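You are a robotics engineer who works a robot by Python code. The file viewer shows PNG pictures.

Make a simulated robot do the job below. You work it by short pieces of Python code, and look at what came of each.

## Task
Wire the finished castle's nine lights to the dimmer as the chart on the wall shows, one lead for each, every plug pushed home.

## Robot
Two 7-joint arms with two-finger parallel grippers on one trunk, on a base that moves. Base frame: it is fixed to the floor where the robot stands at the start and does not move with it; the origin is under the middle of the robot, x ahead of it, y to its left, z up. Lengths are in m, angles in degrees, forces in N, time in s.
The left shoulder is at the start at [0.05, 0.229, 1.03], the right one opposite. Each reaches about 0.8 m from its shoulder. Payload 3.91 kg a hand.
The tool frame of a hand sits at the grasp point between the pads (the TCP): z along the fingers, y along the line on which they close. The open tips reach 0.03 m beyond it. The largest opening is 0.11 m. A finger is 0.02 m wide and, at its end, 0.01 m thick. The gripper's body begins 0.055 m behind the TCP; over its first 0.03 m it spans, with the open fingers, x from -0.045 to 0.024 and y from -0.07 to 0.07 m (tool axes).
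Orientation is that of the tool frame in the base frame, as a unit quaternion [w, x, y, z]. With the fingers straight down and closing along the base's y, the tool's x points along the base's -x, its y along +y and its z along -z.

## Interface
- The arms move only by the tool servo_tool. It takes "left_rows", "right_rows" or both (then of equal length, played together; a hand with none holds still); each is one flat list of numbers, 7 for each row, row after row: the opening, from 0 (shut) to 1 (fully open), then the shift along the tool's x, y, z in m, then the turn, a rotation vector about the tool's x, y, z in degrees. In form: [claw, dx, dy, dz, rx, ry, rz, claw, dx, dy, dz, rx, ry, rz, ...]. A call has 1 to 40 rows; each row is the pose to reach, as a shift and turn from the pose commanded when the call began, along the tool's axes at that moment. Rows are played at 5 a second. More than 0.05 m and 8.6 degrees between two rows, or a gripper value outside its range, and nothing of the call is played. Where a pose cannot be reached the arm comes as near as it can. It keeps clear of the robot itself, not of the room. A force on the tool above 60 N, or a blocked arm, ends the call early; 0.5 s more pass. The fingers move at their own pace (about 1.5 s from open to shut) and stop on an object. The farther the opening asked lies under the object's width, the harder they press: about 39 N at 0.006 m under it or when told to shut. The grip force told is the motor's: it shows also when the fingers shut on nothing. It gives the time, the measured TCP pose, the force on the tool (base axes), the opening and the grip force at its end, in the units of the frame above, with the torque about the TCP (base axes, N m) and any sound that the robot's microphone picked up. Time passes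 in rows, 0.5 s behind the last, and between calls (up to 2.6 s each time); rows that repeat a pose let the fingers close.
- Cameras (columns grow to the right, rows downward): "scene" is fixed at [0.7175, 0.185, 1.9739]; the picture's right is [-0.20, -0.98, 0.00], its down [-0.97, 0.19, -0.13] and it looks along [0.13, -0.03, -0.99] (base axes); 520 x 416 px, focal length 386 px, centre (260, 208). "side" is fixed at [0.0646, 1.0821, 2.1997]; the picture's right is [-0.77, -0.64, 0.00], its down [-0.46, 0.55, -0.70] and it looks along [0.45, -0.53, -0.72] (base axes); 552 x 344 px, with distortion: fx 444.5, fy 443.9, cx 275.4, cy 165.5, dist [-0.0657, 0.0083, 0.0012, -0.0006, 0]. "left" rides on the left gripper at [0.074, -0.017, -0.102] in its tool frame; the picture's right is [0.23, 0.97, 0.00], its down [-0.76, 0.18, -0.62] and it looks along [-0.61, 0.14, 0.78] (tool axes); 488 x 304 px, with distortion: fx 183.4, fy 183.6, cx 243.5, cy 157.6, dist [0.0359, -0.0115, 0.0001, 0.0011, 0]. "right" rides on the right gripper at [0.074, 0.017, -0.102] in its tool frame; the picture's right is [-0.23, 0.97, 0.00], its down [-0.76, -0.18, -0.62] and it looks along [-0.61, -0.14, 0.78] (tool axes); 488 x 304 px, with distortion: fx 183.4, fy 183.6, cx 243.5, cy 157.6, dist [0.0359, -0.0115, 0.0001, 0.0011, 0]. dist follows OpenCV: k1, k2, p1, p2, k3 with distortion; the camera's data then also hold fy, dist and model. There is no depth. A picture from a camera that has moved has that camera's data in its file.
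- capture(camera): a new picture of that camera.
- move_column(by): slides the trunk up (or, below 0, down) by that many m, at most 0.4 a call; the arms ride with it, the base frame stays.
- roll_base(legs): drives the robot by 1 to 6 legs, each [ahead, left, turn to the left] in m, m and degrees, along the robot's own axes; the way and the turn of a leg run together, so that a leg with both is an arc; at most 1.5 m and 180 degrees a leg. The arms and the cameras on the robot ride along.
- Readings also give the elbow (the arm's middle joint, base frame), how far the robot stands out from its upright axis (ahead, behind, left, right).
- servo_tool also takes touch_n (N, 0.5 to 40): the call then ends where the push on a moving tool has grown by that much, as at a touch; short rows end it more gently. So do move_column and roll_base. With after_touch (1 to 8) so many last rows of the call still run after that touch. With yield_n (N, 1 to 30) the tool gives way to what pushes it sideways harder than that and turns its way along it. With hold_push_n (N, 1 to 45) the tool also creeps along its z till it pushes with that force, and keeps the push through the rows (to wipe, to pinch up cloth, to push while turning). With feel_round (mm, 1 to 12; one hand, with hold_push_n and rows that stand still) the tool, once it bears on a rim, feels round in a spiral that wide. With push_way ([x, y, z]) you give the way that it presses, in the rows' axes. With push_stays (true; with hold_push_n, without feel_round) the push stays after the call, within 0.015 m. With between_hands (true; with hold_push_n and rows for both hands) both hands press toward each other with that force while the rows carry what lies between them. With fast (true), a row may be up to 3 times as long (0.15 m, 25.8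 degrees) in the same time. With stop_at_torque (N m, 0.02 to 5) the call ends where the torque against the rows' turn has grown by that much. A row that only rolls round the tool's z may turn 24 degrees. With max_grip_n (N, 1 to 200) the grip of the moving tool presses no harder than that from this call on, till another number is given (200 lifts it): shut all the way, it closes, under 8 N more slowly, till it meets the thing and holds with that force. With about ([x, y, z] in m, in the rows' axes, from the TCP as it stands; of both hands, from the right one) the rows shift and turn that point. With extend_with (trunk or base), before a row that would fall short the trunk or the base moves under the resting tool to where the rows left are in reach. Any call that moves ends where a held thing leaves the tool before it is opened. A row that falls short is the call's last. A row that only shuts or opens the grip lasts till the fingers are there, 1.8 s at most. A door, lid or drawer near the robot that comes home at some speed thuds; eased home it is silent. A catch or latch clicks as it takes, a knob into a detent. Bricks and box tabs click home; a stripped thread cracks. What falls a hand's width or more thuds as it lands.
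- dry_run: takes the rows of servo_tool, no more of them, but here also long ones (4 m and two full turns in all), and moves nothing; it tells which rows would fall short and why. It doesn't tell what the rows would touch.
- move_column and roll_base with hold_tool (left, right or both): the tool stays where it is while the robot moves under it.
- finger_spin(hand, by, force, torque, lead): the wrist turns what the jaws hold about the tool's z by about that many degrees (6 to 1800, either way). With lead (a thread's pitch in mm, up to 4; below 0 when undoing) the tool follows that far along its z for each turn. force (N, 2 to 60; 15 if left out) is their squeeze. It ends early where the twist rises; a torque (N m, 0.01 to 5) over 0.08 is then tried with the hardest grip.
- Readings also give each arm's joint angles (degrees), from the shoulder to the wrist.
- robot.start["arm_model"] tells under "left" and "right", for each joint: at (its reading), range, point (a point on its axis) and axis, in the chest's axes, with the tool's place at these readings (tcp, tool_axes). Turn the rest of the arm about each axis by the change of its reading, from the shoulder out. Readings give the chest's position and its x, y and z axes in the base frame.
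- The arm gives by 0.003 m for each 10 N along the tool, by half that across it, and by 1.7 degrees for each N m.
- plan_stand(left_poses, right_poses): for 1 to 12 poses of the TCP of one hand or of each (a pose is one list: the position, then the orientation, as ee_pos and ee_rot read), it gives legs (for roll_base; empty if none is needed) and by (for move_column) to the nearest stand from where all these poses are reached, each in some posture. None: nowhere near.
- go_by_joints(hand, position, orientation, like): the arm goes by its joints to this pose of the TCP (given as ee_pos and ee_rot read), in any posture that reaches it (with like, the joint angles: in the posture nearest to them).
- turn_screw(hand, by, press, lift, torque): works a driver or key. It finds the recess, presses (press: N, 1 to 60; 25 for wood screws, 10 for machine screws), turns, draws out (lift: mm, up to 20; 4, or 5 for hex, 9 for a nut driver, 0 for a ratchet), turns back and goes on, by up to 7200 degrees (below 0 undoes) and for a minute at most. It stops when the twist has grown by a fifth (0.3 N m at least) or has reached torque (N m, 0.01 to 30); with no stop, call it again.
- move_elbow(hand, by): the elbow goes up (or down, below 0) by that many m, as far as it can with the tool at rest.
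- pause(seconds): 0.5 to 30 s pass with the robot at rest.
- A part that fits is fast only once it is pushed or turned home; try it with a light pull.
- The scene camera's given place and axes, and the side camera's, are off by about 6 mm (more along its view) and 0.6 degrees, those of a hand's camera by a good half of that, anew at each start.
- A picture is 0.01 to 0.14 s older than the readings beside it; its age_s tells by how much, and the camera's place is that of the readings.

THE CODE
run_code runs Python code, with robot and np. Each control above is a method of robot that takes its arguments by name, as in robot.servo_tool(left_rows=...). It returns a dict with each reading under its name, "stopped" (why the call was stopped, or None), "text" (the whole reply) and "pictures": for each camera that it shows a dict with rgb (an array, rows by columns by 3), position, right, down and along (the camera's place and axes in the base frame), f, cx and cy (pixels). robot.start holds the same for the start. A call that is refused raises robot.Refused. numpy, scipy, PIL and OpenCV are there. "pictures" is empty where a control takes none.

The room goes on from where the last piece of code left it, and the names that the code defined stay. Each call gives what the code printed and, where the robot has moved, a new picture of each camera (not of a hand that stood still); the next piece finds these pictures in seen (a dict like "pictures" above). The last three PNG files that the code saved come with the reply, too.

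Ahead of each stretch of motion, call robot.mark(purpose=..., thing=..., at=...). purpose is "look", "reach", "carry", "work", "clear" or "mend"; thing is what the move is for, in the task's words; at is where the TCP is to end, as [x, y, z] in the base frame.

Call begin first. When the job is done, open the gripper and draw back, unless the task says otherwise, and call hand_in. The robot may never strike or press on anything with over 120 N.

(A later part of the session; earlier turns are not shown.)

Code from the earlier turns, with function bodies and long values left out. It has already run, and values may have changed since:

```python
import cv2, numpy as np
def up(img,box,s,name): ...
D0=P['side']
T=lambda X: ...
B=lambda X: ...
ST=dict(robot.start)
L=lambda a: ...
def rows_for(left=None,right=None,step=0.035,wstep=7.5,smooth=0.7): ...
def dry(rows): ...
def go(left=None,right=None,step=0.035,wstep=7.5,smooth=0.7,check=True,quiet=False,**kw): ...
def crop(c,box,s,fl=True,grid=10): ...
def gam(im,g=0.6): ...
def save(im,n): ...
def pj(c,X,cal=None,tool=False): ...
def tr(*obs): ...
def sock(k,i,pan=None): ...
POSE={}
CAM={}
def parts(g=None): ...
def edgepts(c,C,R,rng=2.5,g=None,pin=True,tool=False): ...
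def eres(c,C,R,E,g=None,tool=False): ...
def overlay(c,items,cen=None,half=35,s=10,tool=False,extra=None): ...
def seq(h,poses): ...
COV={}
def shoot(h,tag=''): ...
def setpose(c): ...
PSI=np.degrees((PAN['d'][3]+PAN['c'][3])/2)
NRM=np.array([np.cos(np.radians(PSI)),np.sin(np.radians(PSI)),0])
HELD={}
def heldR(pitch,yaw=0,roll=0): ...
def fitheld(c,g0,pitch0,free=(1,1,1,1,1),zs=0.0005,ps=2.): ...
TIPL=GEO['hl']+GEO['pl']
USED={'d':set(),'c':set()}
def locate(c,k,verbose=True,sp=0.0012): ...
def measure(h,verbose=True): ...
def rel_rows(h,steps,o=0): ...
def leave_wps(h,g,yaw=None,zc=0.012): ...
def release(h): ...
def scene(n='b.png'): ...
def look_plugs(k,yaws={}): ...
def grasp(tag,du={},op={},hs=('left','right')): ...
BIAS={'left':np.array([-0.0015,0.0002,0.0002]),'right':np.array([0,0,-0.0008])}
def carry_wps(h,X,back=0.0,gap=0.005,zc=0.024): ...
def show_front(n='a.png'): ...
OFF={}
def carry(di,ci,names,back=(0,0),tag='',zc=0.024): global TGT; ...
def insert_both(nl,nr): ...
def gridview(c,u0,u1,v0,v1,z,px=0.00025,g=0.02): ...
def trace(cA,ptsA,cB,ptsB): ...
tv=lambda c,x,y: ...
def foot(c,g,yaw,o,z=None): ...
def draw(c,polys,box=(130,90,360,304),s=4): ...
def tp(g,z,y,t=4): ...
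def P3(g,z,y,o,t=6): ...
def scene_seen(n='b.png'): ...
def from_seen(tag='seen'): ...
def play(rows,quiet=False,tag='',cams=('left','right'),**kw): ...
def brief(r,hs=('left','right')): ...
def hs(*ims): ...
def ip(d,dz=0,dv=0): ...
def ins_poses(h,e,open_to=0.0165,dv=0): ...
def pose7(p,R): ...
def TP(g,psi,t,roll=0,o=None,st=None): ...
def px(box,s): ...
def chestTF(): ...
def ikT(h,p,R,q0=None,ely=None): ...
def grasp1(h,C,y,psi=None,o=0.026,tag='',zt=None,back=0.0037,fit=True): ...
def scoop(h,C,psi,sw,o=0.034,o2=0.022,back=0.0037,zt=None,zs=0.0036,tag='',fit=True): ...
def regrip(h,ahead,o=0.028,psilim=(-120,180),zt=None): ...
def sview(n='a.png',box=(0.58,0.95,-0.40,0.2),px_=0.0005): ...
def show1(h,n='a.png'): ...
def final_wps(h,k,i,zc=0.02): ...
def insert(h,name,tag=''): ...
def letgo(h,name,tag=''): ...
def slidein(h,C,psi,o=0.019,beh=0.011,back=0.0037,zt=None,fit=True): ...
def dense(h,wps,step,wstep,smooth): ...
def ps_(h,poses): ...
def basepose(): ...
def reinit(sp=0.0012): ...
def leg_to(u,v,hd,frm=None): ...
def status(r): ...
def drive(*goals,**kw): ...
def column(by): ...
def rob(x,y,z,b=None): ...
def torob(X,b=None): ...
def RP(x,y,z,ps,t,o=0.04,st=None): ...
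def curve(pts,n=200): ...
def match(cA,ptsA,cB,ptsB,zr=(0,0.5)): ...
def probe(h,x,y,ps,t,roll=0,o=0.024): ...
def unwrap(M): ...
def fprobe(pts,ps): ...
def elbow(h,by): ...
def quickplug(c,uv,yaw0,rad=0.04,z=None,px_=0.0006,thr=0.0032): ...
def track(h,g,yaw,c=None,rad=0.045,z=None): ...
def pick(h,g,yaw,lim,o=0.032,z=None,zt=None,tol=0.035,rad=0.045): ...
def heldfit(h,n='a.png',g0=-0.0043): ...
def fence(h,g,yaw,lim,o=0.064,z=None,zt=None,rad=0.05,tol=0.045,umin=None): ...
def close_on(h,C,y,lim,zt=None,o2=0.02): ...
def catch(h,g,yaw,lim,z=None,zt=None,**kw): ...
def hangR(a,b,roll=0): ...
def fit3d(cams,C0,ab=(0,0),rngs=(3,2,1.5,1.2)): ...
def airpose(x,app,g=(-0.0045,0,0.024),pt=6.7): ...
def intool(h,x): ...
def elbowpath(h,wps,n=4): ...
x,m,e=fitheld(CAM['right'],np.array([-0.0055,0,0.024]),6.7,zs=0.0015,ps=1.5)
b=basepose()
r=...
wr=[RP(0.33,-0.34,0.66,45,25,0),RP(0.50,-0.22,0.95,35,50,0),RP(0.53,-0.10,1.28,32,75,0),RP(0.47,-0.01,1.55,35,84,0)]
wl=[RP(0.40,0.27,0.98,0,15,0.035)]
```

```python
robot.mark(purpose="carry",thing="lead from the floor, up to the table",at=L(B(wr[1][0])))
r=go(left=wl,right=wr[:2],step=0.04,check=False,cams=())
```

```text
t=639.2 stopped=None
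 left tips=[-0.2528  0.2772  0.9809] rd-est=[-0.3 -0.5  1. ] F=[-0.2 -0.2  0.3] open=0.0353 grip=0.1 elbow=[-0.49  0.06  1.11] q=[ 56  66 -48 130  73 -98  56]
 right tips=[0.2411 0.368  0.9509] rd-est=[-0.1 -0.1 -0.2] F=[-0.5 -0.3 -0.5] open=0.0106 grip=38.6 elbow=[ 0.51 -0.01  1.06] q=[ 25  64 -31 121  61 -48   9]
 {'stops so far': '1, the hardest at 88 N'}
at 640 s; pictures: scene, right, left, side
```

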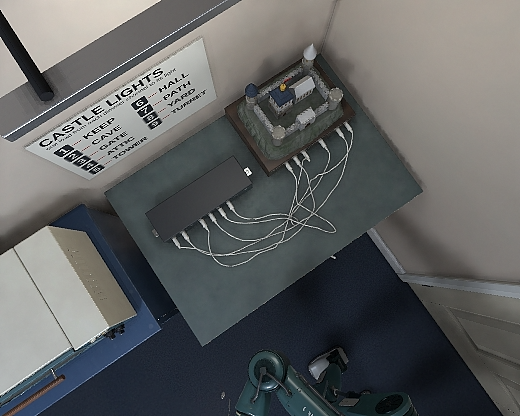

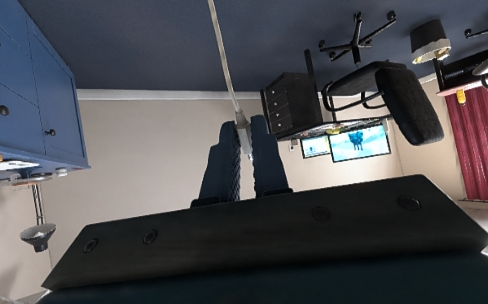

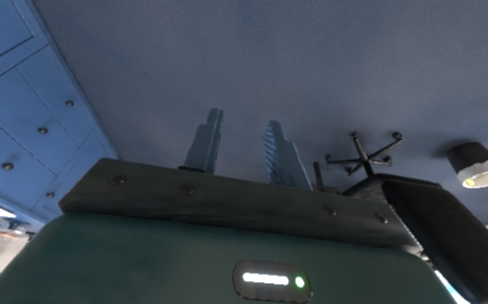

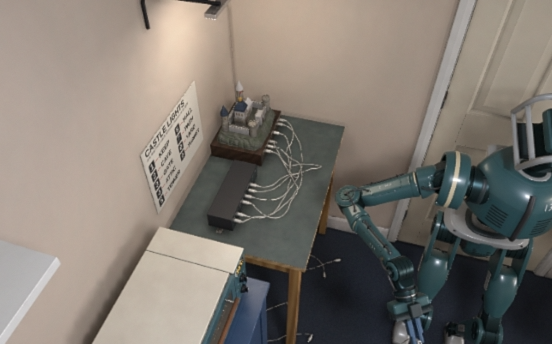

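```python
hd=basepose()[2]
wr=[RP(0.53,-0.10,1.28,32,75,0),RP(0.46,0.0,1.555,35,84,0)]
wl=[RP(0.42,0.20,0.96,60,-15,0.04),RP(0.42,0.13,0.945,105,-55,0.04),RP(0.415,0.085,0.935,118,-83,0.04)]
elbowpath('left',wl)
robot.mark(purpose="carry",thing="lead from the floor, up to the table",at=L(B([0.815,-0.16,1.555])))
r=go(left=wl,right=wr,step=0.04,wstep=8,cams=())
if not r['stopped']:r=drive((0.355,-0.16,0))
```

```text
[  58   54  -49  117   80 -107   85] 0.0 [-0.46  0.1   1.09] r 0.52
[  57   47  -48  106   87 -106  113] 0.0 [-0.43  0.13  1.07] r 0.51
[ 43  53 -38 111  94 -85 126] 0.0 [-0.45  0.08  1.04] r 0.50
[ 23  56 -30 118  95 -57 138] 0.0 [-0.47  0.02  1.02] r 0.50
[  9  53 -25 120  97 -40 131] 0.0 [-0.46 -0.02  0.99] r 0.48
[ -3  42 -20 119 103 -31 115] 0.0 [-0.42 -0.06  0.94] r 0.44
t=646.2 stopped=None
 left tips=[-0.0673  0.2894  0.9354] rd-est=[-0.2  0.1  0.4] F=[0.2 0.4 0.5] open=0.0393 grip=0.0 elbow=[-0.45 -0.04  0.97] q=[  2  50 -29 119 113 -23 109]
 right tips=[0.0197 0.3337 1.5548] rd-est=[ 0.3  0.1 -0.3] F=[0.6 0.1 0.4] open=0.0106 grip=39.1 elbow=[0.29 0.19 1.32] q=[114  11 -33  86  54 -87  33]
 {'stops so far': '1, the hardest at 88 N'}
t 676.5 stopped None base [ 0.356 -0.163 -0.54   1.178] out [0.472, 0.295, 0.534, 0.344] heard None [-0.399, 0.104]
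   left [ 0.773 -0.082  0.937] elbow [0.43 0.3  0.97] q [  2  50 -29 119 113 -23 109] F [-0.4 -0.7  0.8] 0.0393
   right [ 0.819 -0.168  1.555] elbow [ 0.67 -0.44  1.32] q [114  11 -33  86  55 -87  32] F [ 0.3 -0.5  0.3] 0.0106
at 677 s; pictures: scene, right, left, side
```

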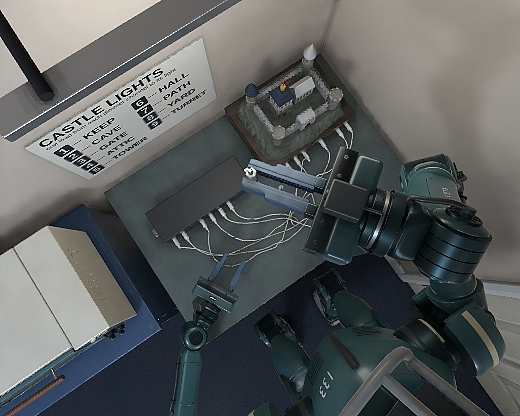

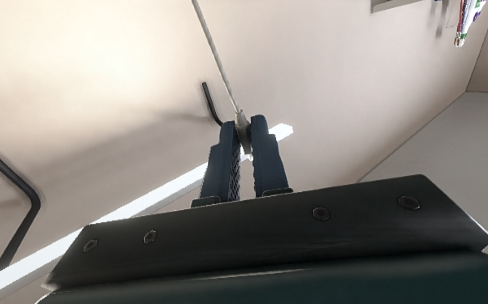

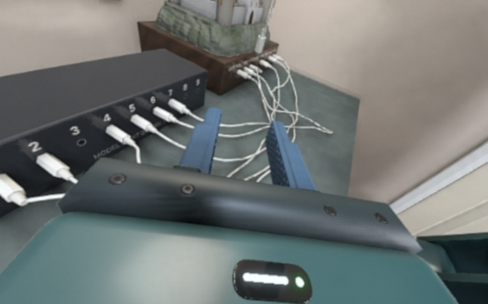

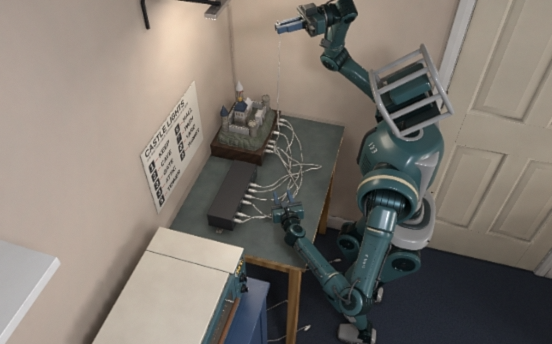

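```python
from_seen();L0=CAM['left'];cd=D0|{'rgb':seen['side']['rgb']}
L1=shoot('left');setpose(L1);L2=shoot('left');setpose(L2)
save(gam(hs(*[crop(k,(238,15,288,75),8,False) for k in(L0,L1,L2)],crop(cd,(255,135,295,183),10,False)),0.9),'a.png')
print(pj(cd,[[0.82,-0.168,0.93],[0.82,-0.168,0.96]]),pj(L0,[[0.82,-0.168,0.93],[0.82,-0.168,0.96]]))
```

```text
[[275.1927 174.6289]
 [275.1946 169.3302]] [[242.9156  81.4448]
 [249.1374  54.5284]]
at 681 s; pictures: a.png
```

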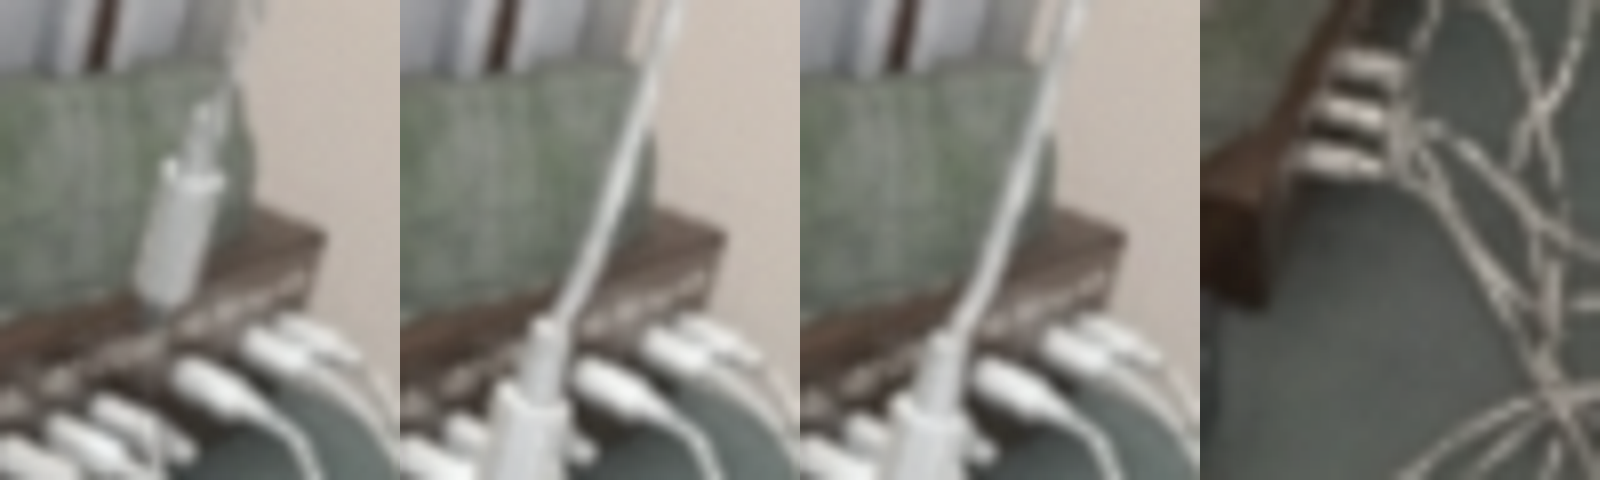

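```python
L3=shoot('left');setpose(L3);cd=D0|{'rgb':robot.capture(camera='side')['pictures']['side']['rgb']};L4=shoot('left');setpose(L4)
save(gam(hs(*[crop(k,(230,45,280,105),8,False) for k in(L2,L3,L4)],crop(cd,(255,150,295,198),10,False)),0.9),'a.png')
```

```text
at 686 s; pictures: a.png
```

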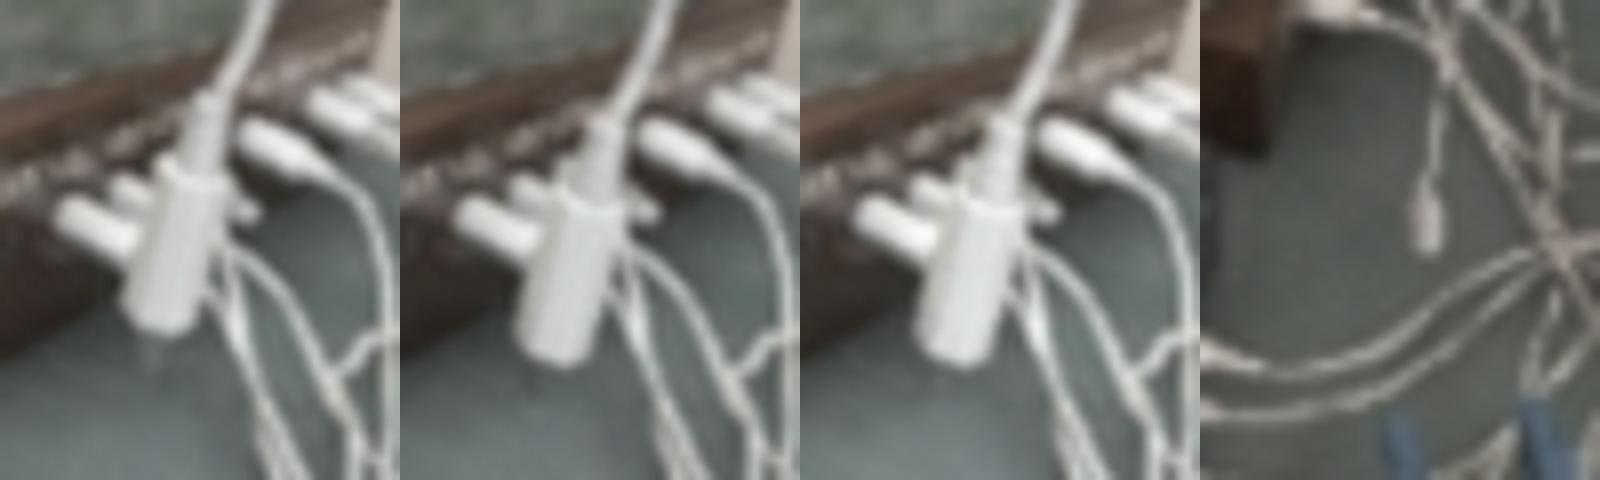

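```python
X,e=tr((L4,(251,79.3)),(cd,(277.3,171.8)));print(X,e)
res=fit3d([L4],X,rngs=(2,1.5,1.2));print(res)
xh=np.r_[X,0,0,0,0];xh[3:5]=res[0][3:5]*0.5
pf,Rf=airpose(xh,-62)
robot.mark(purpose="reach",thing="hanging plug of the lead for channel 9",at=L(B(pf)))
r=go(left=[(pf-Rf[:,2]*0.022,Rf,0.036,0.02)],check=False,cams=('left',));L5=CAM['left']
res=fit3d([L4,L5],X,xh[3:5],rngs=(4,3,2,1.5,1.2));print(res);x=res[0];print(intool('left',x))
save(gam(hs(*[overlay(k,[(x[:3],hangR(*x[3:6]))],half=30,s=10) for k in(L4,L5)])),'a.png')
```

```text
[ 0.8168 -0.1851  0.9294] [0.0005, 0.0005]
(array([ 0.8175, -0.1839,  0.9301,  1.4739, -2.6956, 11.6523,  0.1468]), [47], 0.22, array([0.0024, 0.006 , 0.0026, 1.942 , 4.8594, 7.1501, 0.1489]))
t=688.2 stopped=None
 left tips=[ 0.8092 -0.1716  0.9348] rd-est=[-0.3 -0.3 -0.8] F=[-0.5  0.6  0.4] open=0.037 grip=0.0 elbow=[0.51 0.24 0.95] q=[ 20  39 -49 112  91 -14 129]
 {'stops so far': '1, the hardest at 88 N'}
(array([ 0.8157, -0.1812,  0.9314,  0.918 , -2.505 , 11.9457,  0.0626]), [49, 77], 0.37, array([0.0003, 0.0007, 0.0004, 0.6095, 1.4166, 2.7429, 0.051 ]))
(array([-0.0024, -0.0012,  0.0417]), np.float64(7.585988347279467), np.float64(0.48446525427833426))
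at 689 s; pictures: scene, left, side, a.png
```

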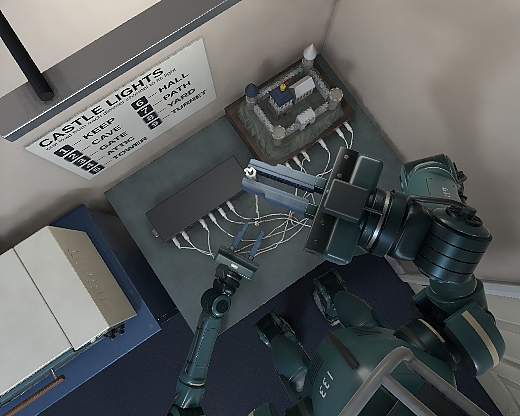

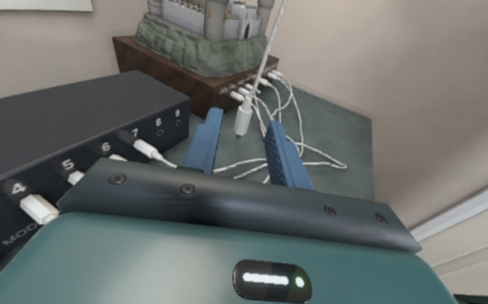

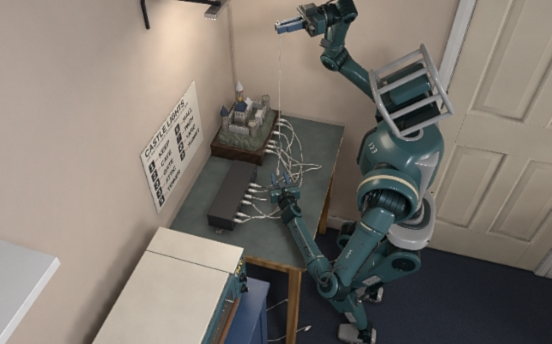

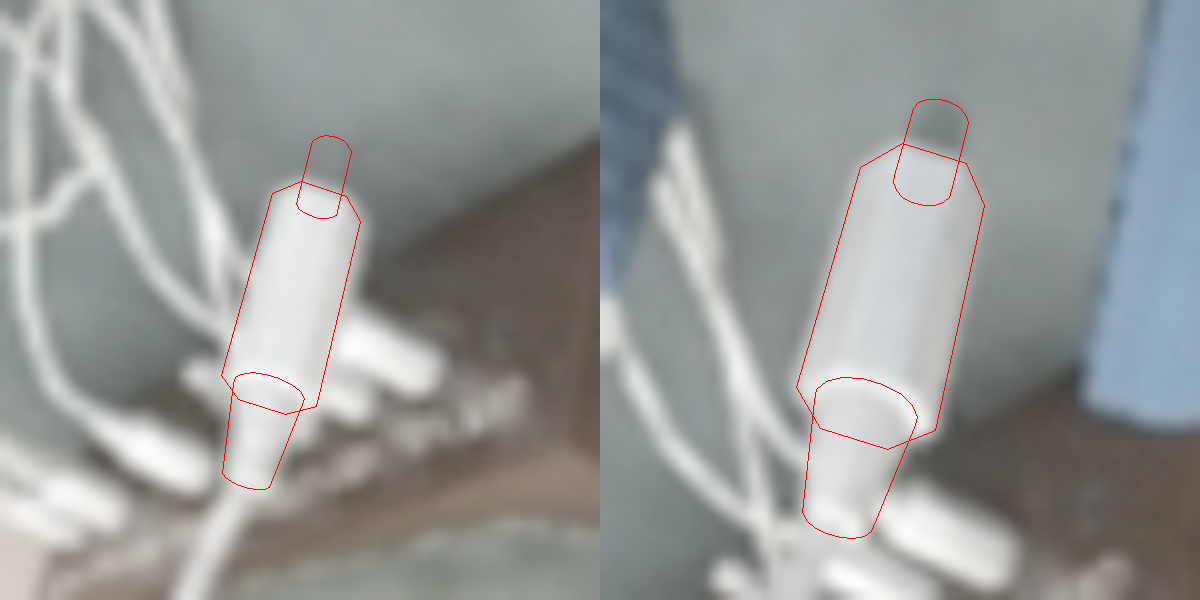

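```python
cs=dict(seen['scene']);cs['h']='scene'
im=cs['rgb'].astype(float).mean(2);u0,v0=np.round(pj(cs,x[:3])[0]).astype(int);sub=im[v0-5:v0+6,u0-5:u0+6];w=np.clip(sub-120,0,None)
uvs=np.array([(w.sum(0)*np.arange(u0-5,u0+6)).sum(),(w.sum(1)*np.arange(v0-5,v0+6)).sum()])/w.sum();print(uvs,pj(cs,x[:3]),tr((L5,pj(L5,x[:3])[0]),(cs,uvs)))
save(crop(cs,(u0-15,v0-15,u0+15,v0+15),16,False),'b.png')
xh=x.copy();xh[:3]=0.6*x[:3]+0.4*X
pf,Rf=airpose(xh,-62)
r=go(left=[(pf,Rf,0.028,0.012)],check=False,cams=('left',));L6=CAM['left']
res=fit3d([L4,L5,L6],xh[:3],xh[3:5],rngs=(3,2,1.5,1.2));print(res);x=res[0];print(intool('left',x))
r1=fit3d([L6],x[:3],x[3:5],rngs=(2,1.5,1.2));print(r1);print(intool('left',r1[0]))
save(gam(hs(*[overlay(k,[(x[:3],hangR(*x[3:6]))],half=30,s=8) for k in(L4,L5,L6)])),'a.png')
```

```text
[256.1076 220.7821] [[256.5757 223.003 ]] (array([ 0.8194, -0.1844,  0.9289]), [0.0023, 0.0023])
t=694.5 stopped=None
 left tips=[ 0.8194 -0.1881  0.9342] rd-est=[ 0.6  0.5 -1.1] F=[ 0.5 -0.1 -0.8] open=0.0279 grip=0.0 elbow=[0.52 0.23 0.94] q=[ 22  35 -50 108  91 -14 129]
 {'stops so far': '1, the hardest at 88 N'}
(array([ 0.8153, -0.1802,  0.9319,  0.9943, -2.5445, 10.8854, -0.0324]), [50, 77, 65], 0.36, array([0.0002, 0.0005, 0.0003, 0.3939, 0.9464, 1.9965, 0.0417]))
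(array([-0.0029, -0.0001,  0.0213]), np.float64(6.690437351764756), np.float64(-0.27467113439508883))
(array([ 0.8144, -0.1779,  0.9336,  0.7207, -2.8258, 10.2623, -0.3143]), [67], 0.3, array([0.0014, 0.0039, 0.0028, 0.8618, 2.6788, 2.5819, 0.2975]))
(array([-0.0014, -0.0003,  0.0188]), np.float64(6.810844222351645), np.float64(0.09868473948267309))
at 696 s; pictures: scene, left, side, b.png, a.png
```

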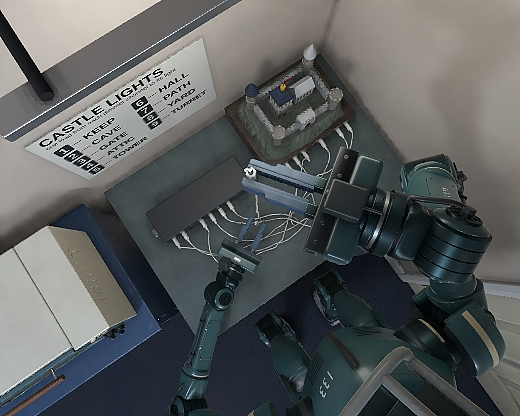

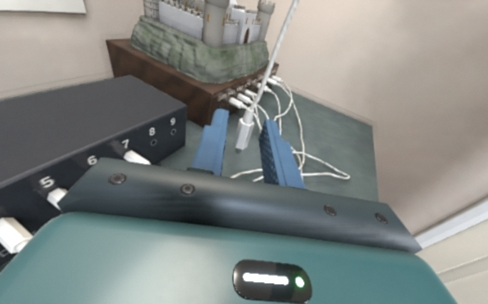

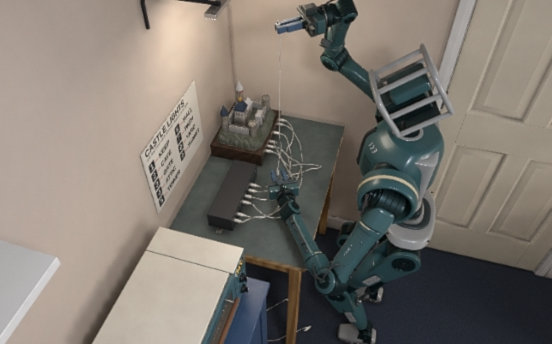

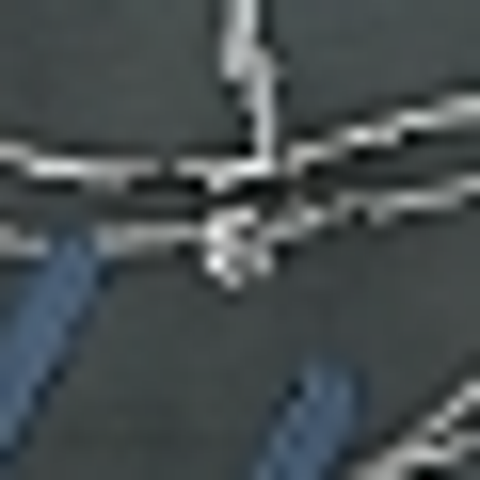

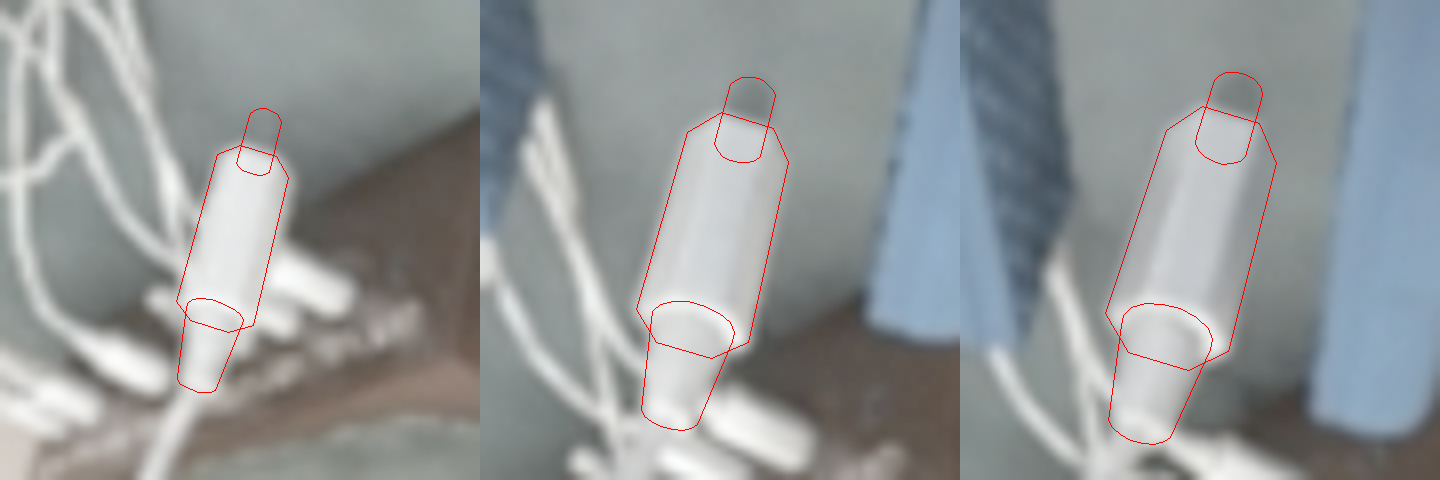

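```python
pf,Rf=airpose(x,-62,g=(-0.0045,0,0.0238))
r=play({'left':seq('left',[(pf,Rf,0.026),(pf,Rf,0.022),(pf,Rf,0)])},cams=('left',))
xx,m,e=fitheld(CAM['left'],np.array([-0.0045,0,0.0238]),6.7,zs=0.0008,ps=1.5);print(xx,m,e)
cs=dict(robot.capture(camera='scene')['pictures']['scene']);cs['h']='scene';p,R=POSE['left']
tipsq=[pj(cs,p+np.array([[0.01,s*0.0052,0.03],[0.01,s*0.0152,0.03],[0.01,s*0.0152,-0.01],[0.01,s*0.0052,-0.01]])@R.T) for s in(1,-1)]
save(gam(hs(overlay(CAM['left'],[(xx[:3],heldR(*xx[3:6]))],tool=True,half=30,s=10),overlay(cs,[(p+R@xx[:3],R@heldR(*xx[3:6]))],half=15,s=20,extra=tipsq))),'a.png')
```

```text
t=700.3 stopped=None
 left tips=[ 0.8183 -0.1861  0.9361] rd-est=[-0.2 -0.4  0.5] F=[-0.2 -0.1 -0.1] open=0.0104 grip=38.8 elbow=[0.52 0.24 0.94] q=[ 22  36 -50 109  90 -14 131]
 {'left_mean force': [0.04, 0.09, -0.31], 'right_mean force': [0.07, 0.11, -0.02], 'stops so far': '1, the hardest at 88 N'}
[-0.0049  0.0001  0.0238  6.696  -0.1681  8.1773 -0.2021] 19 0.22205088104002513
at 702 s; pictures: scene, left, side, a.png
```

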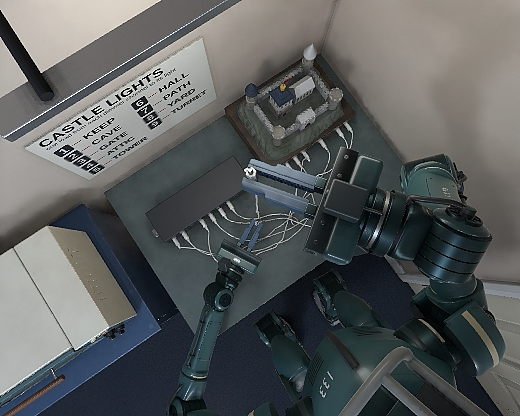

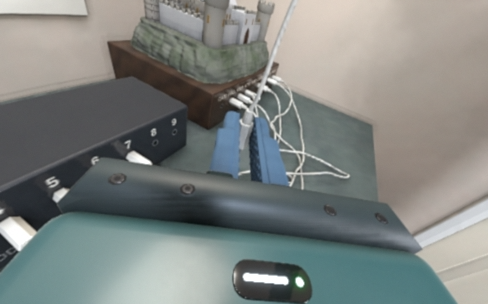

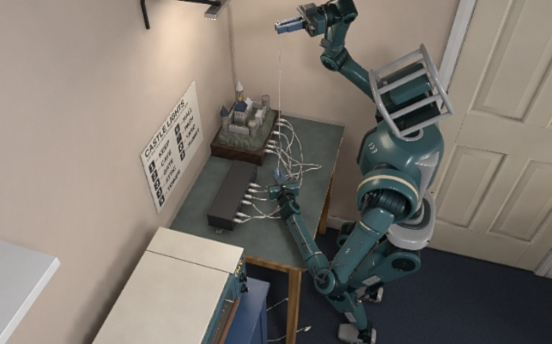

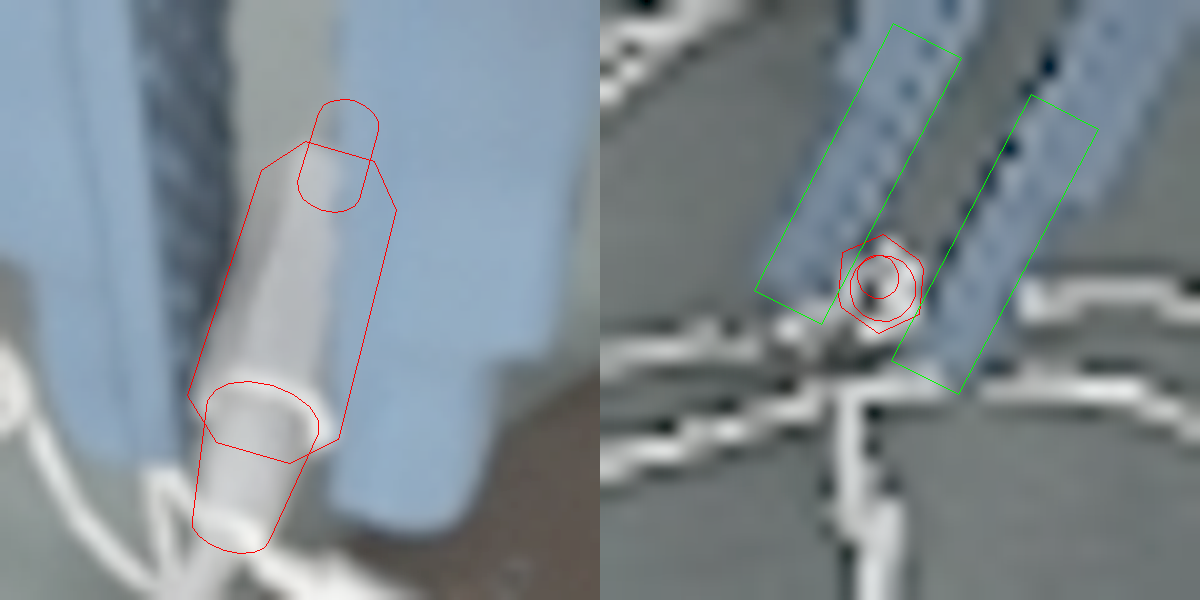

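```python
HELD['left']=(np.array([-0.0049,0,0.024]),6.7);HELD['right']=(np.array([-0.0047,0,0.0236]),6.6)
TGT={'left':('d',8),'right':('c',6)};OFF.clear();BIAS['left']=np.array([-0.0005,0.0003,-0.0005])
wr=[TP([0.865,-0.23,1.36],22,70,0,0),TP([0.87,-0.32,1.13],8,45,0,0),TP([0.862,-0.43,0.96],2,18,0,0),TP([0.858,-0.505,0.90],0,7,0,0,0.025)]+final_wps('right','c',6)
wl=[TP([0.815,-0.185,0.94],100,-50,0,0),TP([0.825,-0.19,0.925],60,-10,0,0),TP([0.852,-0.205,0.895],12,7,0,0)]+final_wps('left','d',8)
elbowpath('right',wr[:5]);print();elbowpath('left',wl[:4])
print(dry(rows_for(left=wl,right=wr,step=0.04)))
```

```text
[104  17 -36 100  53 -93  38] 0.0 [ 0.69 -0.48  1.27] r 0.46
[ 94  24 -39 110  51 -96  43] 0.0 [ 0.69 -0.51  1.21] r 0.48
[  83   31  -42  118   52 -101   48] 0.0 [ 0.67 -0.54  1.16] r 0.49
[  71   38  -45  121   51 -102   52] 0.0 [ 0.65 -0.58  1.11] r 0.51
[ 62  46 -45 117  57 -99  47] 0.0 [ 0.61 -0.61  1.09] r 0.51
[ 56  50 -47 108  61 -97  41] 0.0 [ 0.58 -0.62  1.07] r 0.51
[ 54  52 -47 101  63 -95  35] 0.0 [ 0.57 -0.63  1.07] r 0.51
[ 52  54 -48  94  65 -95  29] 0.0 [ 0.56 -0.63  1.07] r 0.51
[ 51  52 -48  91  64 -93  28] 0.0 [ 0.57 -0.63  1.06] r 0.51
[ 50  51 -49  88  63 -91  26] 0.0 [ 0.57 -0.63  1.06] r 0.51

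[ 34  37 -52 110  75 -37 152] 0.0 [0.57 0.24 0.97] r 0.46
[ 49  34 -56 106  79 -59 156] 0.0 [0.62 0.22 1.01] r 0.47
[ 63  24 -64  94  81 -79 141] 0.0 [0.67 0.17 1.05] r 0.46
[ 74  12 -74  81  80 -94 127] 0.0 [0.71 0.11 1.1 ] r 0.45
[ 76   7 -80  77  76 -93 104] 0.0 [0.71 0.08 1.11] r 0.43
[ 78   5 -86  76  71 -90  84] 0.0 [0.71 0.07 1.12] r 0.42
[ 77   3 -87  72  71 -87  75] 0.0 [0.71 0.06 1.11] r 0.42
[ 76   2 -88  68  71 -84  67] 0.0 [0.71 0.05 1.11] r 0.41
every row is in reach
at 707 s; pictures: scene, side
```

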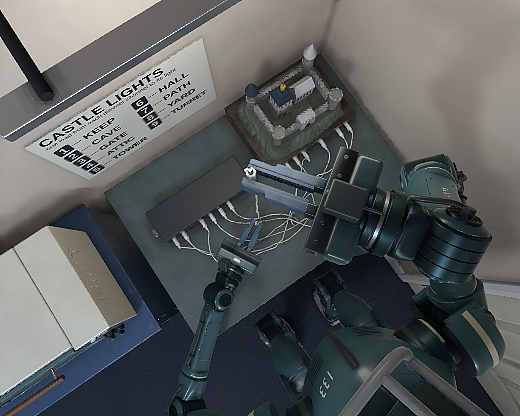

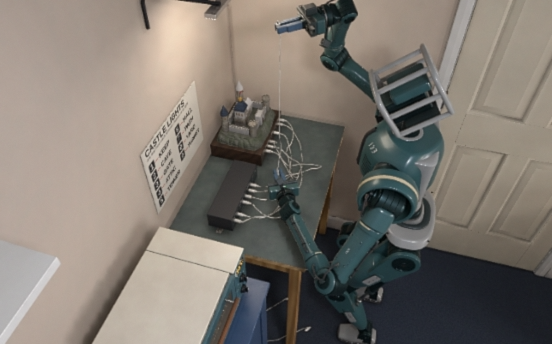

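```python
for w in wr[:5]:
    for e in(-0.25,-0.33):print(np.round(w[0],2),e,ikT('right',*w[:2],q0=np.array([50,20,-10,100,30,-100,20.]),ely=e))
print(ikT('right',*POSE['right'],q0=np.array([100,0,0,86,20,-100,20.]),ely=-0.2))
o=ikT('right',*POSE['right'],q0=np.array([100,0,0,86,20,-100,20.]),ely=-0.2)
q_=ST['right_joint angles'];ST['right_joint angles']=o[0];elbowpath('right',wr[:5]);ST['right_joint angles']=q_
```

```text
[ 0.84 -0.24  1.37] -0.25 (array([  83.,    5.,  -21.,  110.,   32., -111.,   26.]), np.float64(0.0), np.float64(0.0), array([ 0.71, -0.42,  1.16]))
[ 0.84 -0.24  1.37] -0.33 (array([ 91.,  21., -36., 110.,  48., -99.,  41.]), np.float64(0.0), np.float64(0.0), array([ 0.7, -0.5,  1.2]))
[ 0.85 -0.32  1.15] -0.25 (array([  60.,   27.,  -31.,  121.,   40., -113.,   40.]), np.float64(0.0001), np.float64(0.0), array([ 0.66, -0.52,  1.05]))
[ 0.85 -0.32  1.15] -0.33 (array([  61.,   27.,  -31.,  121.,   40., -113.,   40.]), np.float64(0.0), np.float64(0.0), array([ 0.66, -0.52,  1.05]))
[ 0.85 -0.43  0.99] -0.25 (array([  41.,   33.,  -21.,  108.,   43., -113.,   28.]), np.float64(0.0001), np.float64(0.0), array([ 0.59, -0.56,  0.99]))
[ 0.85 -0.43  0.99] -0.33 (array([  41.,   33.,  -22.,  108.,   43., -113.,   28.]), np.float64(0.0001), np.float64(0.0), array([ 0.59, -0.56,  0.99]))
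[ 0.85 -0.5   0.93] -0.25 (array([  36.,   35.,  -15.,   94.,   41., -113.,   15.]), np.float64(0.0002), np.float64(0.0), array([ 0.57, -0.57,  0.98]))
[ 0.85 -0.5   0.93] -0.33 (array([  36.,   35.,  -15.,   94.,   41., -113.,   15.]), np.float64(0.0001), np.float64(0.0), array([ 0.57, -0.57,  0.98]))
[ 0.87 -0.51  0.9 ] -0.25 (array([  34.,   24.,   -5.,   88.,   25., -113.,    3.]), np.float64(0.0002), np.float64(0.1), array([ 0.58, -0.52,  0.95]))
[ 0.87 -0.51  0.9 ] -0.33 (array([  34.,   24.,   -5.,   88.,   26., -113.,    4.]), np.float64(0.0), np.float64(0.0), array([ 0.58, -0.52,  0.95]))
(array([108.,  -4., -14.,  86.,  36., -99.,  20.]), np.float64(0.0), np.float64(0.0), array([ 0.69, -0.37,  1.29]))
[  95    0  -17  100   34 -107   24] 0.0 [ 0.71 -0.39  1.23] r 0.42
[  83    5  -20  110   32 -111   26] 0.0 [ 0.71 -0.42  1.16] r 0.44
[  73   18  -28  118   39 -113   37] 0.0 [ 0.69 -0.48  1.11] r 0.46
[  61   27  -31  121   40 -113   41] 0.0 [ 0.66 -0.53  1.06] r 0.48
[  51   34  -28  117   45 -111   38] 0.0 [ 0.62 -0.56  1.03] r 0.48
[  44   39  -28  108   49 -109   32] 0.0 [ 0.59 -0.58  1.01] r 0.48
[  42   42  -27  101   51 -107   28] 0.0 [ 0.57 -0.59  1.01] r 0.48
[  41   44  -27   94   53 -106   22] 0.0 [ 0.57 -0.6   1.02] r 0.49
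[  40   43  -28   91   52 -103   21] 0.0 [ 0.57 -0.6   1.01] r 0.49
[  40   42  -29   88   51 -101   20] 0.0 [ 0.57 -0.6   1.01] r 0.49
at 707 s; pictures: none, as the robot has not moved
```

```python
robot.mark(purpose="carry",thing="lead from channel 9 to TURRET",at=L(B(wl[-1][0])))
r=elbow('right',-0.06)
wr1=[TP([0.865,-0.22,1.36],22,70,0,0),TP([0.872,-0.31,1.13],8,45,0,0),TP([0.865,-0.42,0.95],2,18,0,0)]
elbowpath('right',wr1)
r=go(left=wl,right=wr1,step=0.04,check=False,cams=('left',));status(r);show1('left')
```

```text
t 708.8 stopped None base [ 0.356 -0.163 -0.553  1.178] out [0.476, 0.295, 0.472, 0.295] heard None [-0.399, 0.104]
   left [ 0.818 -0.186  0.936] elbow [0.52 0.24 0.94] q [ 22  36 -50 109  90 -14 131] F [-0.2  0.6 -0.6] 0.0104
   right [ 0.819 -0.168  1.554] elbow [ 0.69 -0.33  1.29] q [ 107  -11   -7   86   28 -103   14] F [-0.5 -0.1 -0.1] 0.0106
[  93   -8  -11  100   26 -110   17] 0.0 [ 0.71 -0.35  1.22] r 0.40
[  81   -1  -18  110   26 -113   22] 0.0 [ 0.71 -0.39  1.15] r 0.42
[  73   17  -29  118   38 -113   37] 0.0 [ 0.69 -0.48  1.11] r 0.46
[  61   25  -32  120   39 -113   41] 0.0 [ 0.66 -0.52  1.06] r 0.47
[  51   32  -29  117   43 -111   38] 0.0 [ 0.62 -0.55  1.02] r 0.47
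[  43   37  -28  107   46 -108   32] 0.0 [ 0.59 -0.57  1.  ] r 0.47
t=717.3 stopped=None
 left tips=[ 0.89   -0.2136  0.8535] rd-est=[-0.1 -0.4  1. ] F=[-0.4  0.4 -0.2] open=0.0104 grip=39.0 elbow=[0.71 0.04 1.1 ] q=[ 75   0 -88  61  70 -82  63]
 right tips=[ 0.8648 -0.4199  0.9496] rd-est=[-0.3  0.1 -0.4] F=[1.  0.2 0.4] open=0.0106 grip=39.4 elbow=[ 0.59 -0.61  1.06] q=[ 54  48 -47 107  58 -96  41]
 {'stops so far': '1, the hardest at 88 N'}
t 717.3 stopped None base [ 0.357 -0.163 -0.553  1.181] out [0.568, 0.295, 0.295, 0.524] heard None [-0.399, 0.104]
   left [ 0.89  -0.214  0.853] elbow [0.71 0.04 1.1 ] q [ 75   0 -88  61  70 -82  63] F [-0.4  0.4 -0.2] 0.0104
   right [ 0.865 -0.42   0.95 ] elbow [ 0.59 -0.61  1.06] q [ 54  48 -47 107  58 -96  41] F [1.  0.2 0.4] 0.0106
 held left [-0.0059  0.0002  0.024   6.8952  1.2419  6.2    -0.3442] 27 0.17
left sockets [(3, 0.82)] res [0. 0.] dp [0.3 0.3 0.8] dr [ 0.02 -0.01 -0.01] sd [0.7 1.  0.7]
 pin-socket mm [-5.1  0.5  0.7]
at 718 s; pictures: scene, right, left, side, a.png
```

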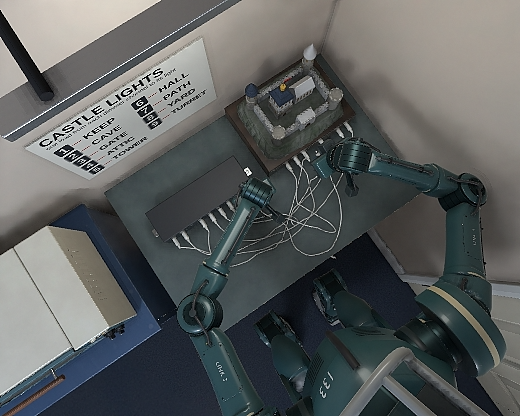

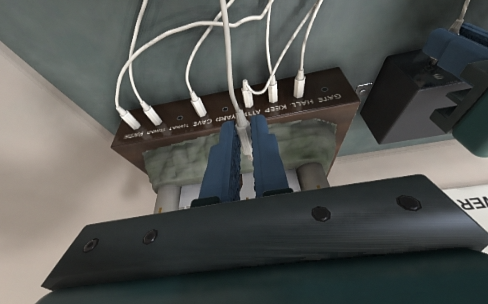

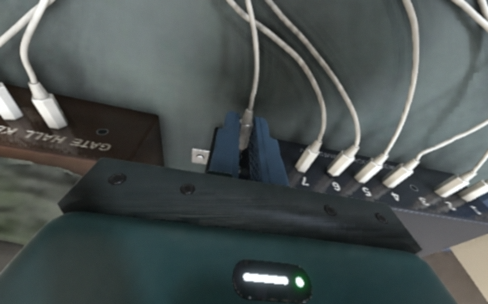

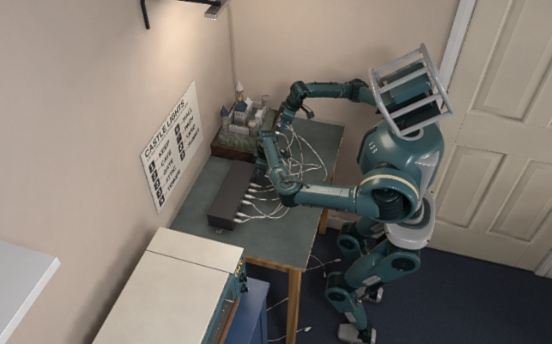

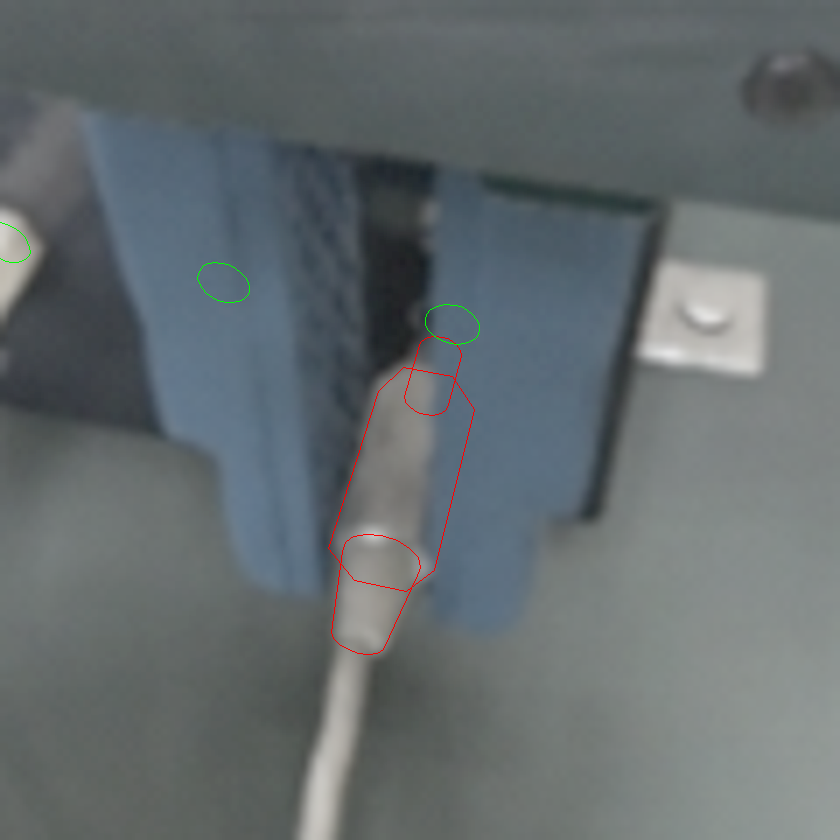

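```python
import inspect
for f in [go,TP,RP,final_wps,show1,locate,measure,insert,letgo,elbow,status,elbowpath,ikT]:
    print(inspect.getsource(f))
status()
print(HELD,OFF,TGT,USED)
```

```text
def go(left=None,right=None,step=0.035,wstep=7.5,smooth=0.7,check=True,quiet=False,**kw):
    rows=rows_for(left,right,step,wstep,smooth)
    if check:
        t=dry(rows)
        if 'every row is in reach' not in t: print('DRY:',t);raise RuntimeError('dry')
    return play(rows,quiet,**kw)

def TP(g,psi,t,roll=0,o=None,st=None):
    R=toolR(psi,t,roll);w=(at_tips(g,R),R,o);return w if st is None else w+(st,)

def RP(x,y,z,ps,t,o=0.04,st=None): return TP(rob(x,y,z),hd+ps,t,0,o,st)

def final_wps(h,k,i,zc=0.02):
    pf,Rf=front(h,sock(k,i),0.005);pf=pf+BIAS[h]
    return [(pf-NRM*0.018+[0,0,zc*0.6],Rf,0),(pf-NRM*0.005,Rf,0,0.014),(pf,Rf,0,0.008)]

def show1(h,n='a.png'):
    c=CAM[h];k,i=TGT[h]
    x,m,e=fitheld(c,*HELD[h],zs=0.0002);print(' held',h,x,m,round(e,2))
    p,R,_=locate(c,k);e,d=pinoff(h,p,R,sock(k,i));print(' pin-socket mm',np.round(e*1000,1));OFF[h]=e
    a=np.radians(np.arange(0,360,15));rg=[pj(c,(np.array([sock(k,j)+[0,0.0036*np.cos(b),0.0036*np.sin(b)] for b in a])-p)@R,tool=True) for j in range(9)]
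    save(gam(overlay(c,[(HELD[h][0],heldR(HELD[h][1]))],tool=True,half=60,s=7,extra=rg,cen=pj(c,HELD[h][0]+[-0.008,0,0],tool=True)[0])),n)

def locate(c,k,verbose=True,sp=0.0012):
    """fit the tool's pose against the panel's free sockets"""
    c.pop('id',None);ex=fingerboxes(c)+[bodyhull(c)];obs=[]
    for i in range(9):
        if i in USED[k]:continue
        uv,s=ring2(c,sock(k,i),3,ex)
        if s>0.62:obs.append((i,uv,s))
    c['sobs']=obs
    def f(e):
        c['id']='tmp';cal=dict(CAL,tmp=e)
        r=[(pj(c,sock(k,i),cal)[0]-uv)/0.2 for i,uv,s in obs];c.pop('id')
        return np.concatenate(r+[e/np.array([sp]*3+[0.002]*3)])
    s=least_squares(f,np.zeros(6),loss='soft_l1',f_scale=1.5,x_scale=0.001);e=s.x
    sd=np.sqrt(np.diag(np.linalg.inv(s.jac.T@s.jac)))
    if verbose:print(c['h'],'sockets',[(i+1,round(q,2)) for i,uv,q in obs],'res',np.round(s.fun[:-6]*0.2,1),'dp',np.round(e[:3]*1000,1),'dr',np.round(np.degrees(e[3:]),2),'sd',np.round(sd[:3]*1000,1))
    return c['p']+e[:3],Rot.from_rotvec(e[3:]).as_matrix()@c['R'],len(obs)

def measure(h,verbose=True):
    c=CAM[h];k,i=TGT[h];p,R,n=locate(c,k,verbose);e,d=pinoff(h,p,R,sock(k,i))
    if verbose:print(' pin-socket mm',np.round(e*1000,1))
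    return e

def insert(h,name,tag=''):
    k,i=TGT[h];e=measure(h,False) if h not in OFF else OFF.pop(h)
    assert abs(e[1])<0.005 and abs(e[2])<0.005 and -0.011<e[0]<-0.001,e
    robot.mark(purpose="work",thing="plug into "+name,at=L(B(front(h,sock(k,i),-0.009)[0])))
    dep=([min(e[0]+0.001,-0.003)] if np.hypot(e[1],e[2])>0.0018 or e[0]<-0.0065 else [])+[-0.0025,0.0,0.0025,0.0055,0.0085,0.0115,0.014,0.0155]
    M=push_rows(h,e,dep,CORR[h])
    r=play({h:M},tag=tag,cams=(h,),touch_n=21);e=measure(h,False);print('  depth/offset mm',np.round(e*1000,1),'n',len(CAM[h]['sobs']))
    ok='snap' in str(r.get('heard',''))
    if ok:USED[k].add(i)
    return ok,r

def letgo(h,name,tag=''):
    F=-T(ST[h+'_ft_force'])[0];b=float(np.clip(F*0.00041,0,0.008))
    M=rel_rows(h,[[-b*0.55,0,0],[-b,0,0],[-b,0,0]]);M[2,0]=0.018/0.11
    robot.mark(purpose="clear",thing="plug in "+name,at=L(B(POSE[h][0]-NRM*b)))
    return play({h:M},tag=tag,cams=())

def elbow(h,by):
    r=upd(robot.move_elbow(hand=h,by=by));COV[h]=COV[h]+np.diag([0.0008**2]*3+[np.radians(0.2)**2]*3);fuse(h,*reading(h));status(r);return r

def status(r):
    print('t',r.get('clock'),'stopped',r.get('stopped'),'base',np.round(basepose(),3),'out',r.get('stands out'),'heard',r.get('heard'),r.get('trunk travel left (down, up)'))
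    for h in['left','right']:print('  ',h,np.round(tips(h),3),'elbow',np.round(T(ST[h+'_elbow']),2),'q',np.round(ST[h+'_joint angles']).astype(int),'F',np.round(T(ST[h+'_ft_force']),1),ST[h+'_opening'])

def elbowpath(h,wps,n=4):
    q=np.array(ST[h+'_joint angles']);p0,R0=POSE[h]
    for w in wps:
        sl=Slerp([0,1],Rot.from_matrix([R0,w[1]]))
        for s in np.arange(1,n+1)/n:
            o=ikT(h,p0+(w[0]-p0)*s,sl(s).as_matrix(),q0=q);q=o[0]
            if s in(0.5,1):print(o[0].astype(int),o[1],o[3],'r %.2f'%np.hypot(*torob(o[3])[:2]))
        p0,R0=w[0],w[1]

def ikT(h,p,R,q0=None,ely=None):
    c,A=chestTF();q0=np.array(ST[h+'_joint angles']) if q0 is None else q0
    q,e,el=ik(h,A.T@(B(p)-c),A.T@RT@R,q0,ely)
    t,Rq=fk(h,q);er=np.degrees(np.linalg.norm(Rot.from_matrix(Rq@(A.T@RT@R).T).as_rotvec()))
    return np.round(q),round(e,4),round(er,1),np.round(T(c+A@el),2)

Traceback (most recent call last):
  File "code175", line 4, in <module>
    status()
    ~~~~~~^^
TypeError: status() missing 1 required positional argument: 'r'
at 718 s; pictures: none, as the robot has not moved
```

```python
c=shoot('left');setpose(c)
print(POSE['left'][0],np.sqrt(np.diag(COV['left']))[:3]*1000)
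show1('left')
save(gam(up(c['rgb'][::-1,::-1],3)),'b.png')
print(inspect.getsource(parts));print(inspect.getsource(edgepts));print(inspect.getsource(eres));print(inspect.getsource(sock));print(PSI,NRM,TIPL)
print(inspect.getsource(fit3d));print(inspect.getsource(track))
```

```text
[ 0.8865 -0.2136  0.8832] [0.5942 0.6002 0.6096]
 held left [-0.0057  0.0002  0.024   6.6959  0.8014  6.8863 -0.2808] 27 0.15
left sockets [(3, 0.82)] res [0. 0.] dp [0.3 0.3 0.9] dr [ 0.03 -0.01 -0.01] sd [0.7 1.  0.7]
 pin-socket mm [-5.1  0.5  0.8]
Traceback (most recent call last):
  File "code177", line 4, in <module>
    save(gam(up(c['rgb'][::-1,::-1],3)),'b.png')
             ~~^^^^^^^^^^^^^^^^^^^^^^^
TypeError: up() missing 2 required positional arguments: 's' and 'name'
at 722 s; pictures: a.png
```

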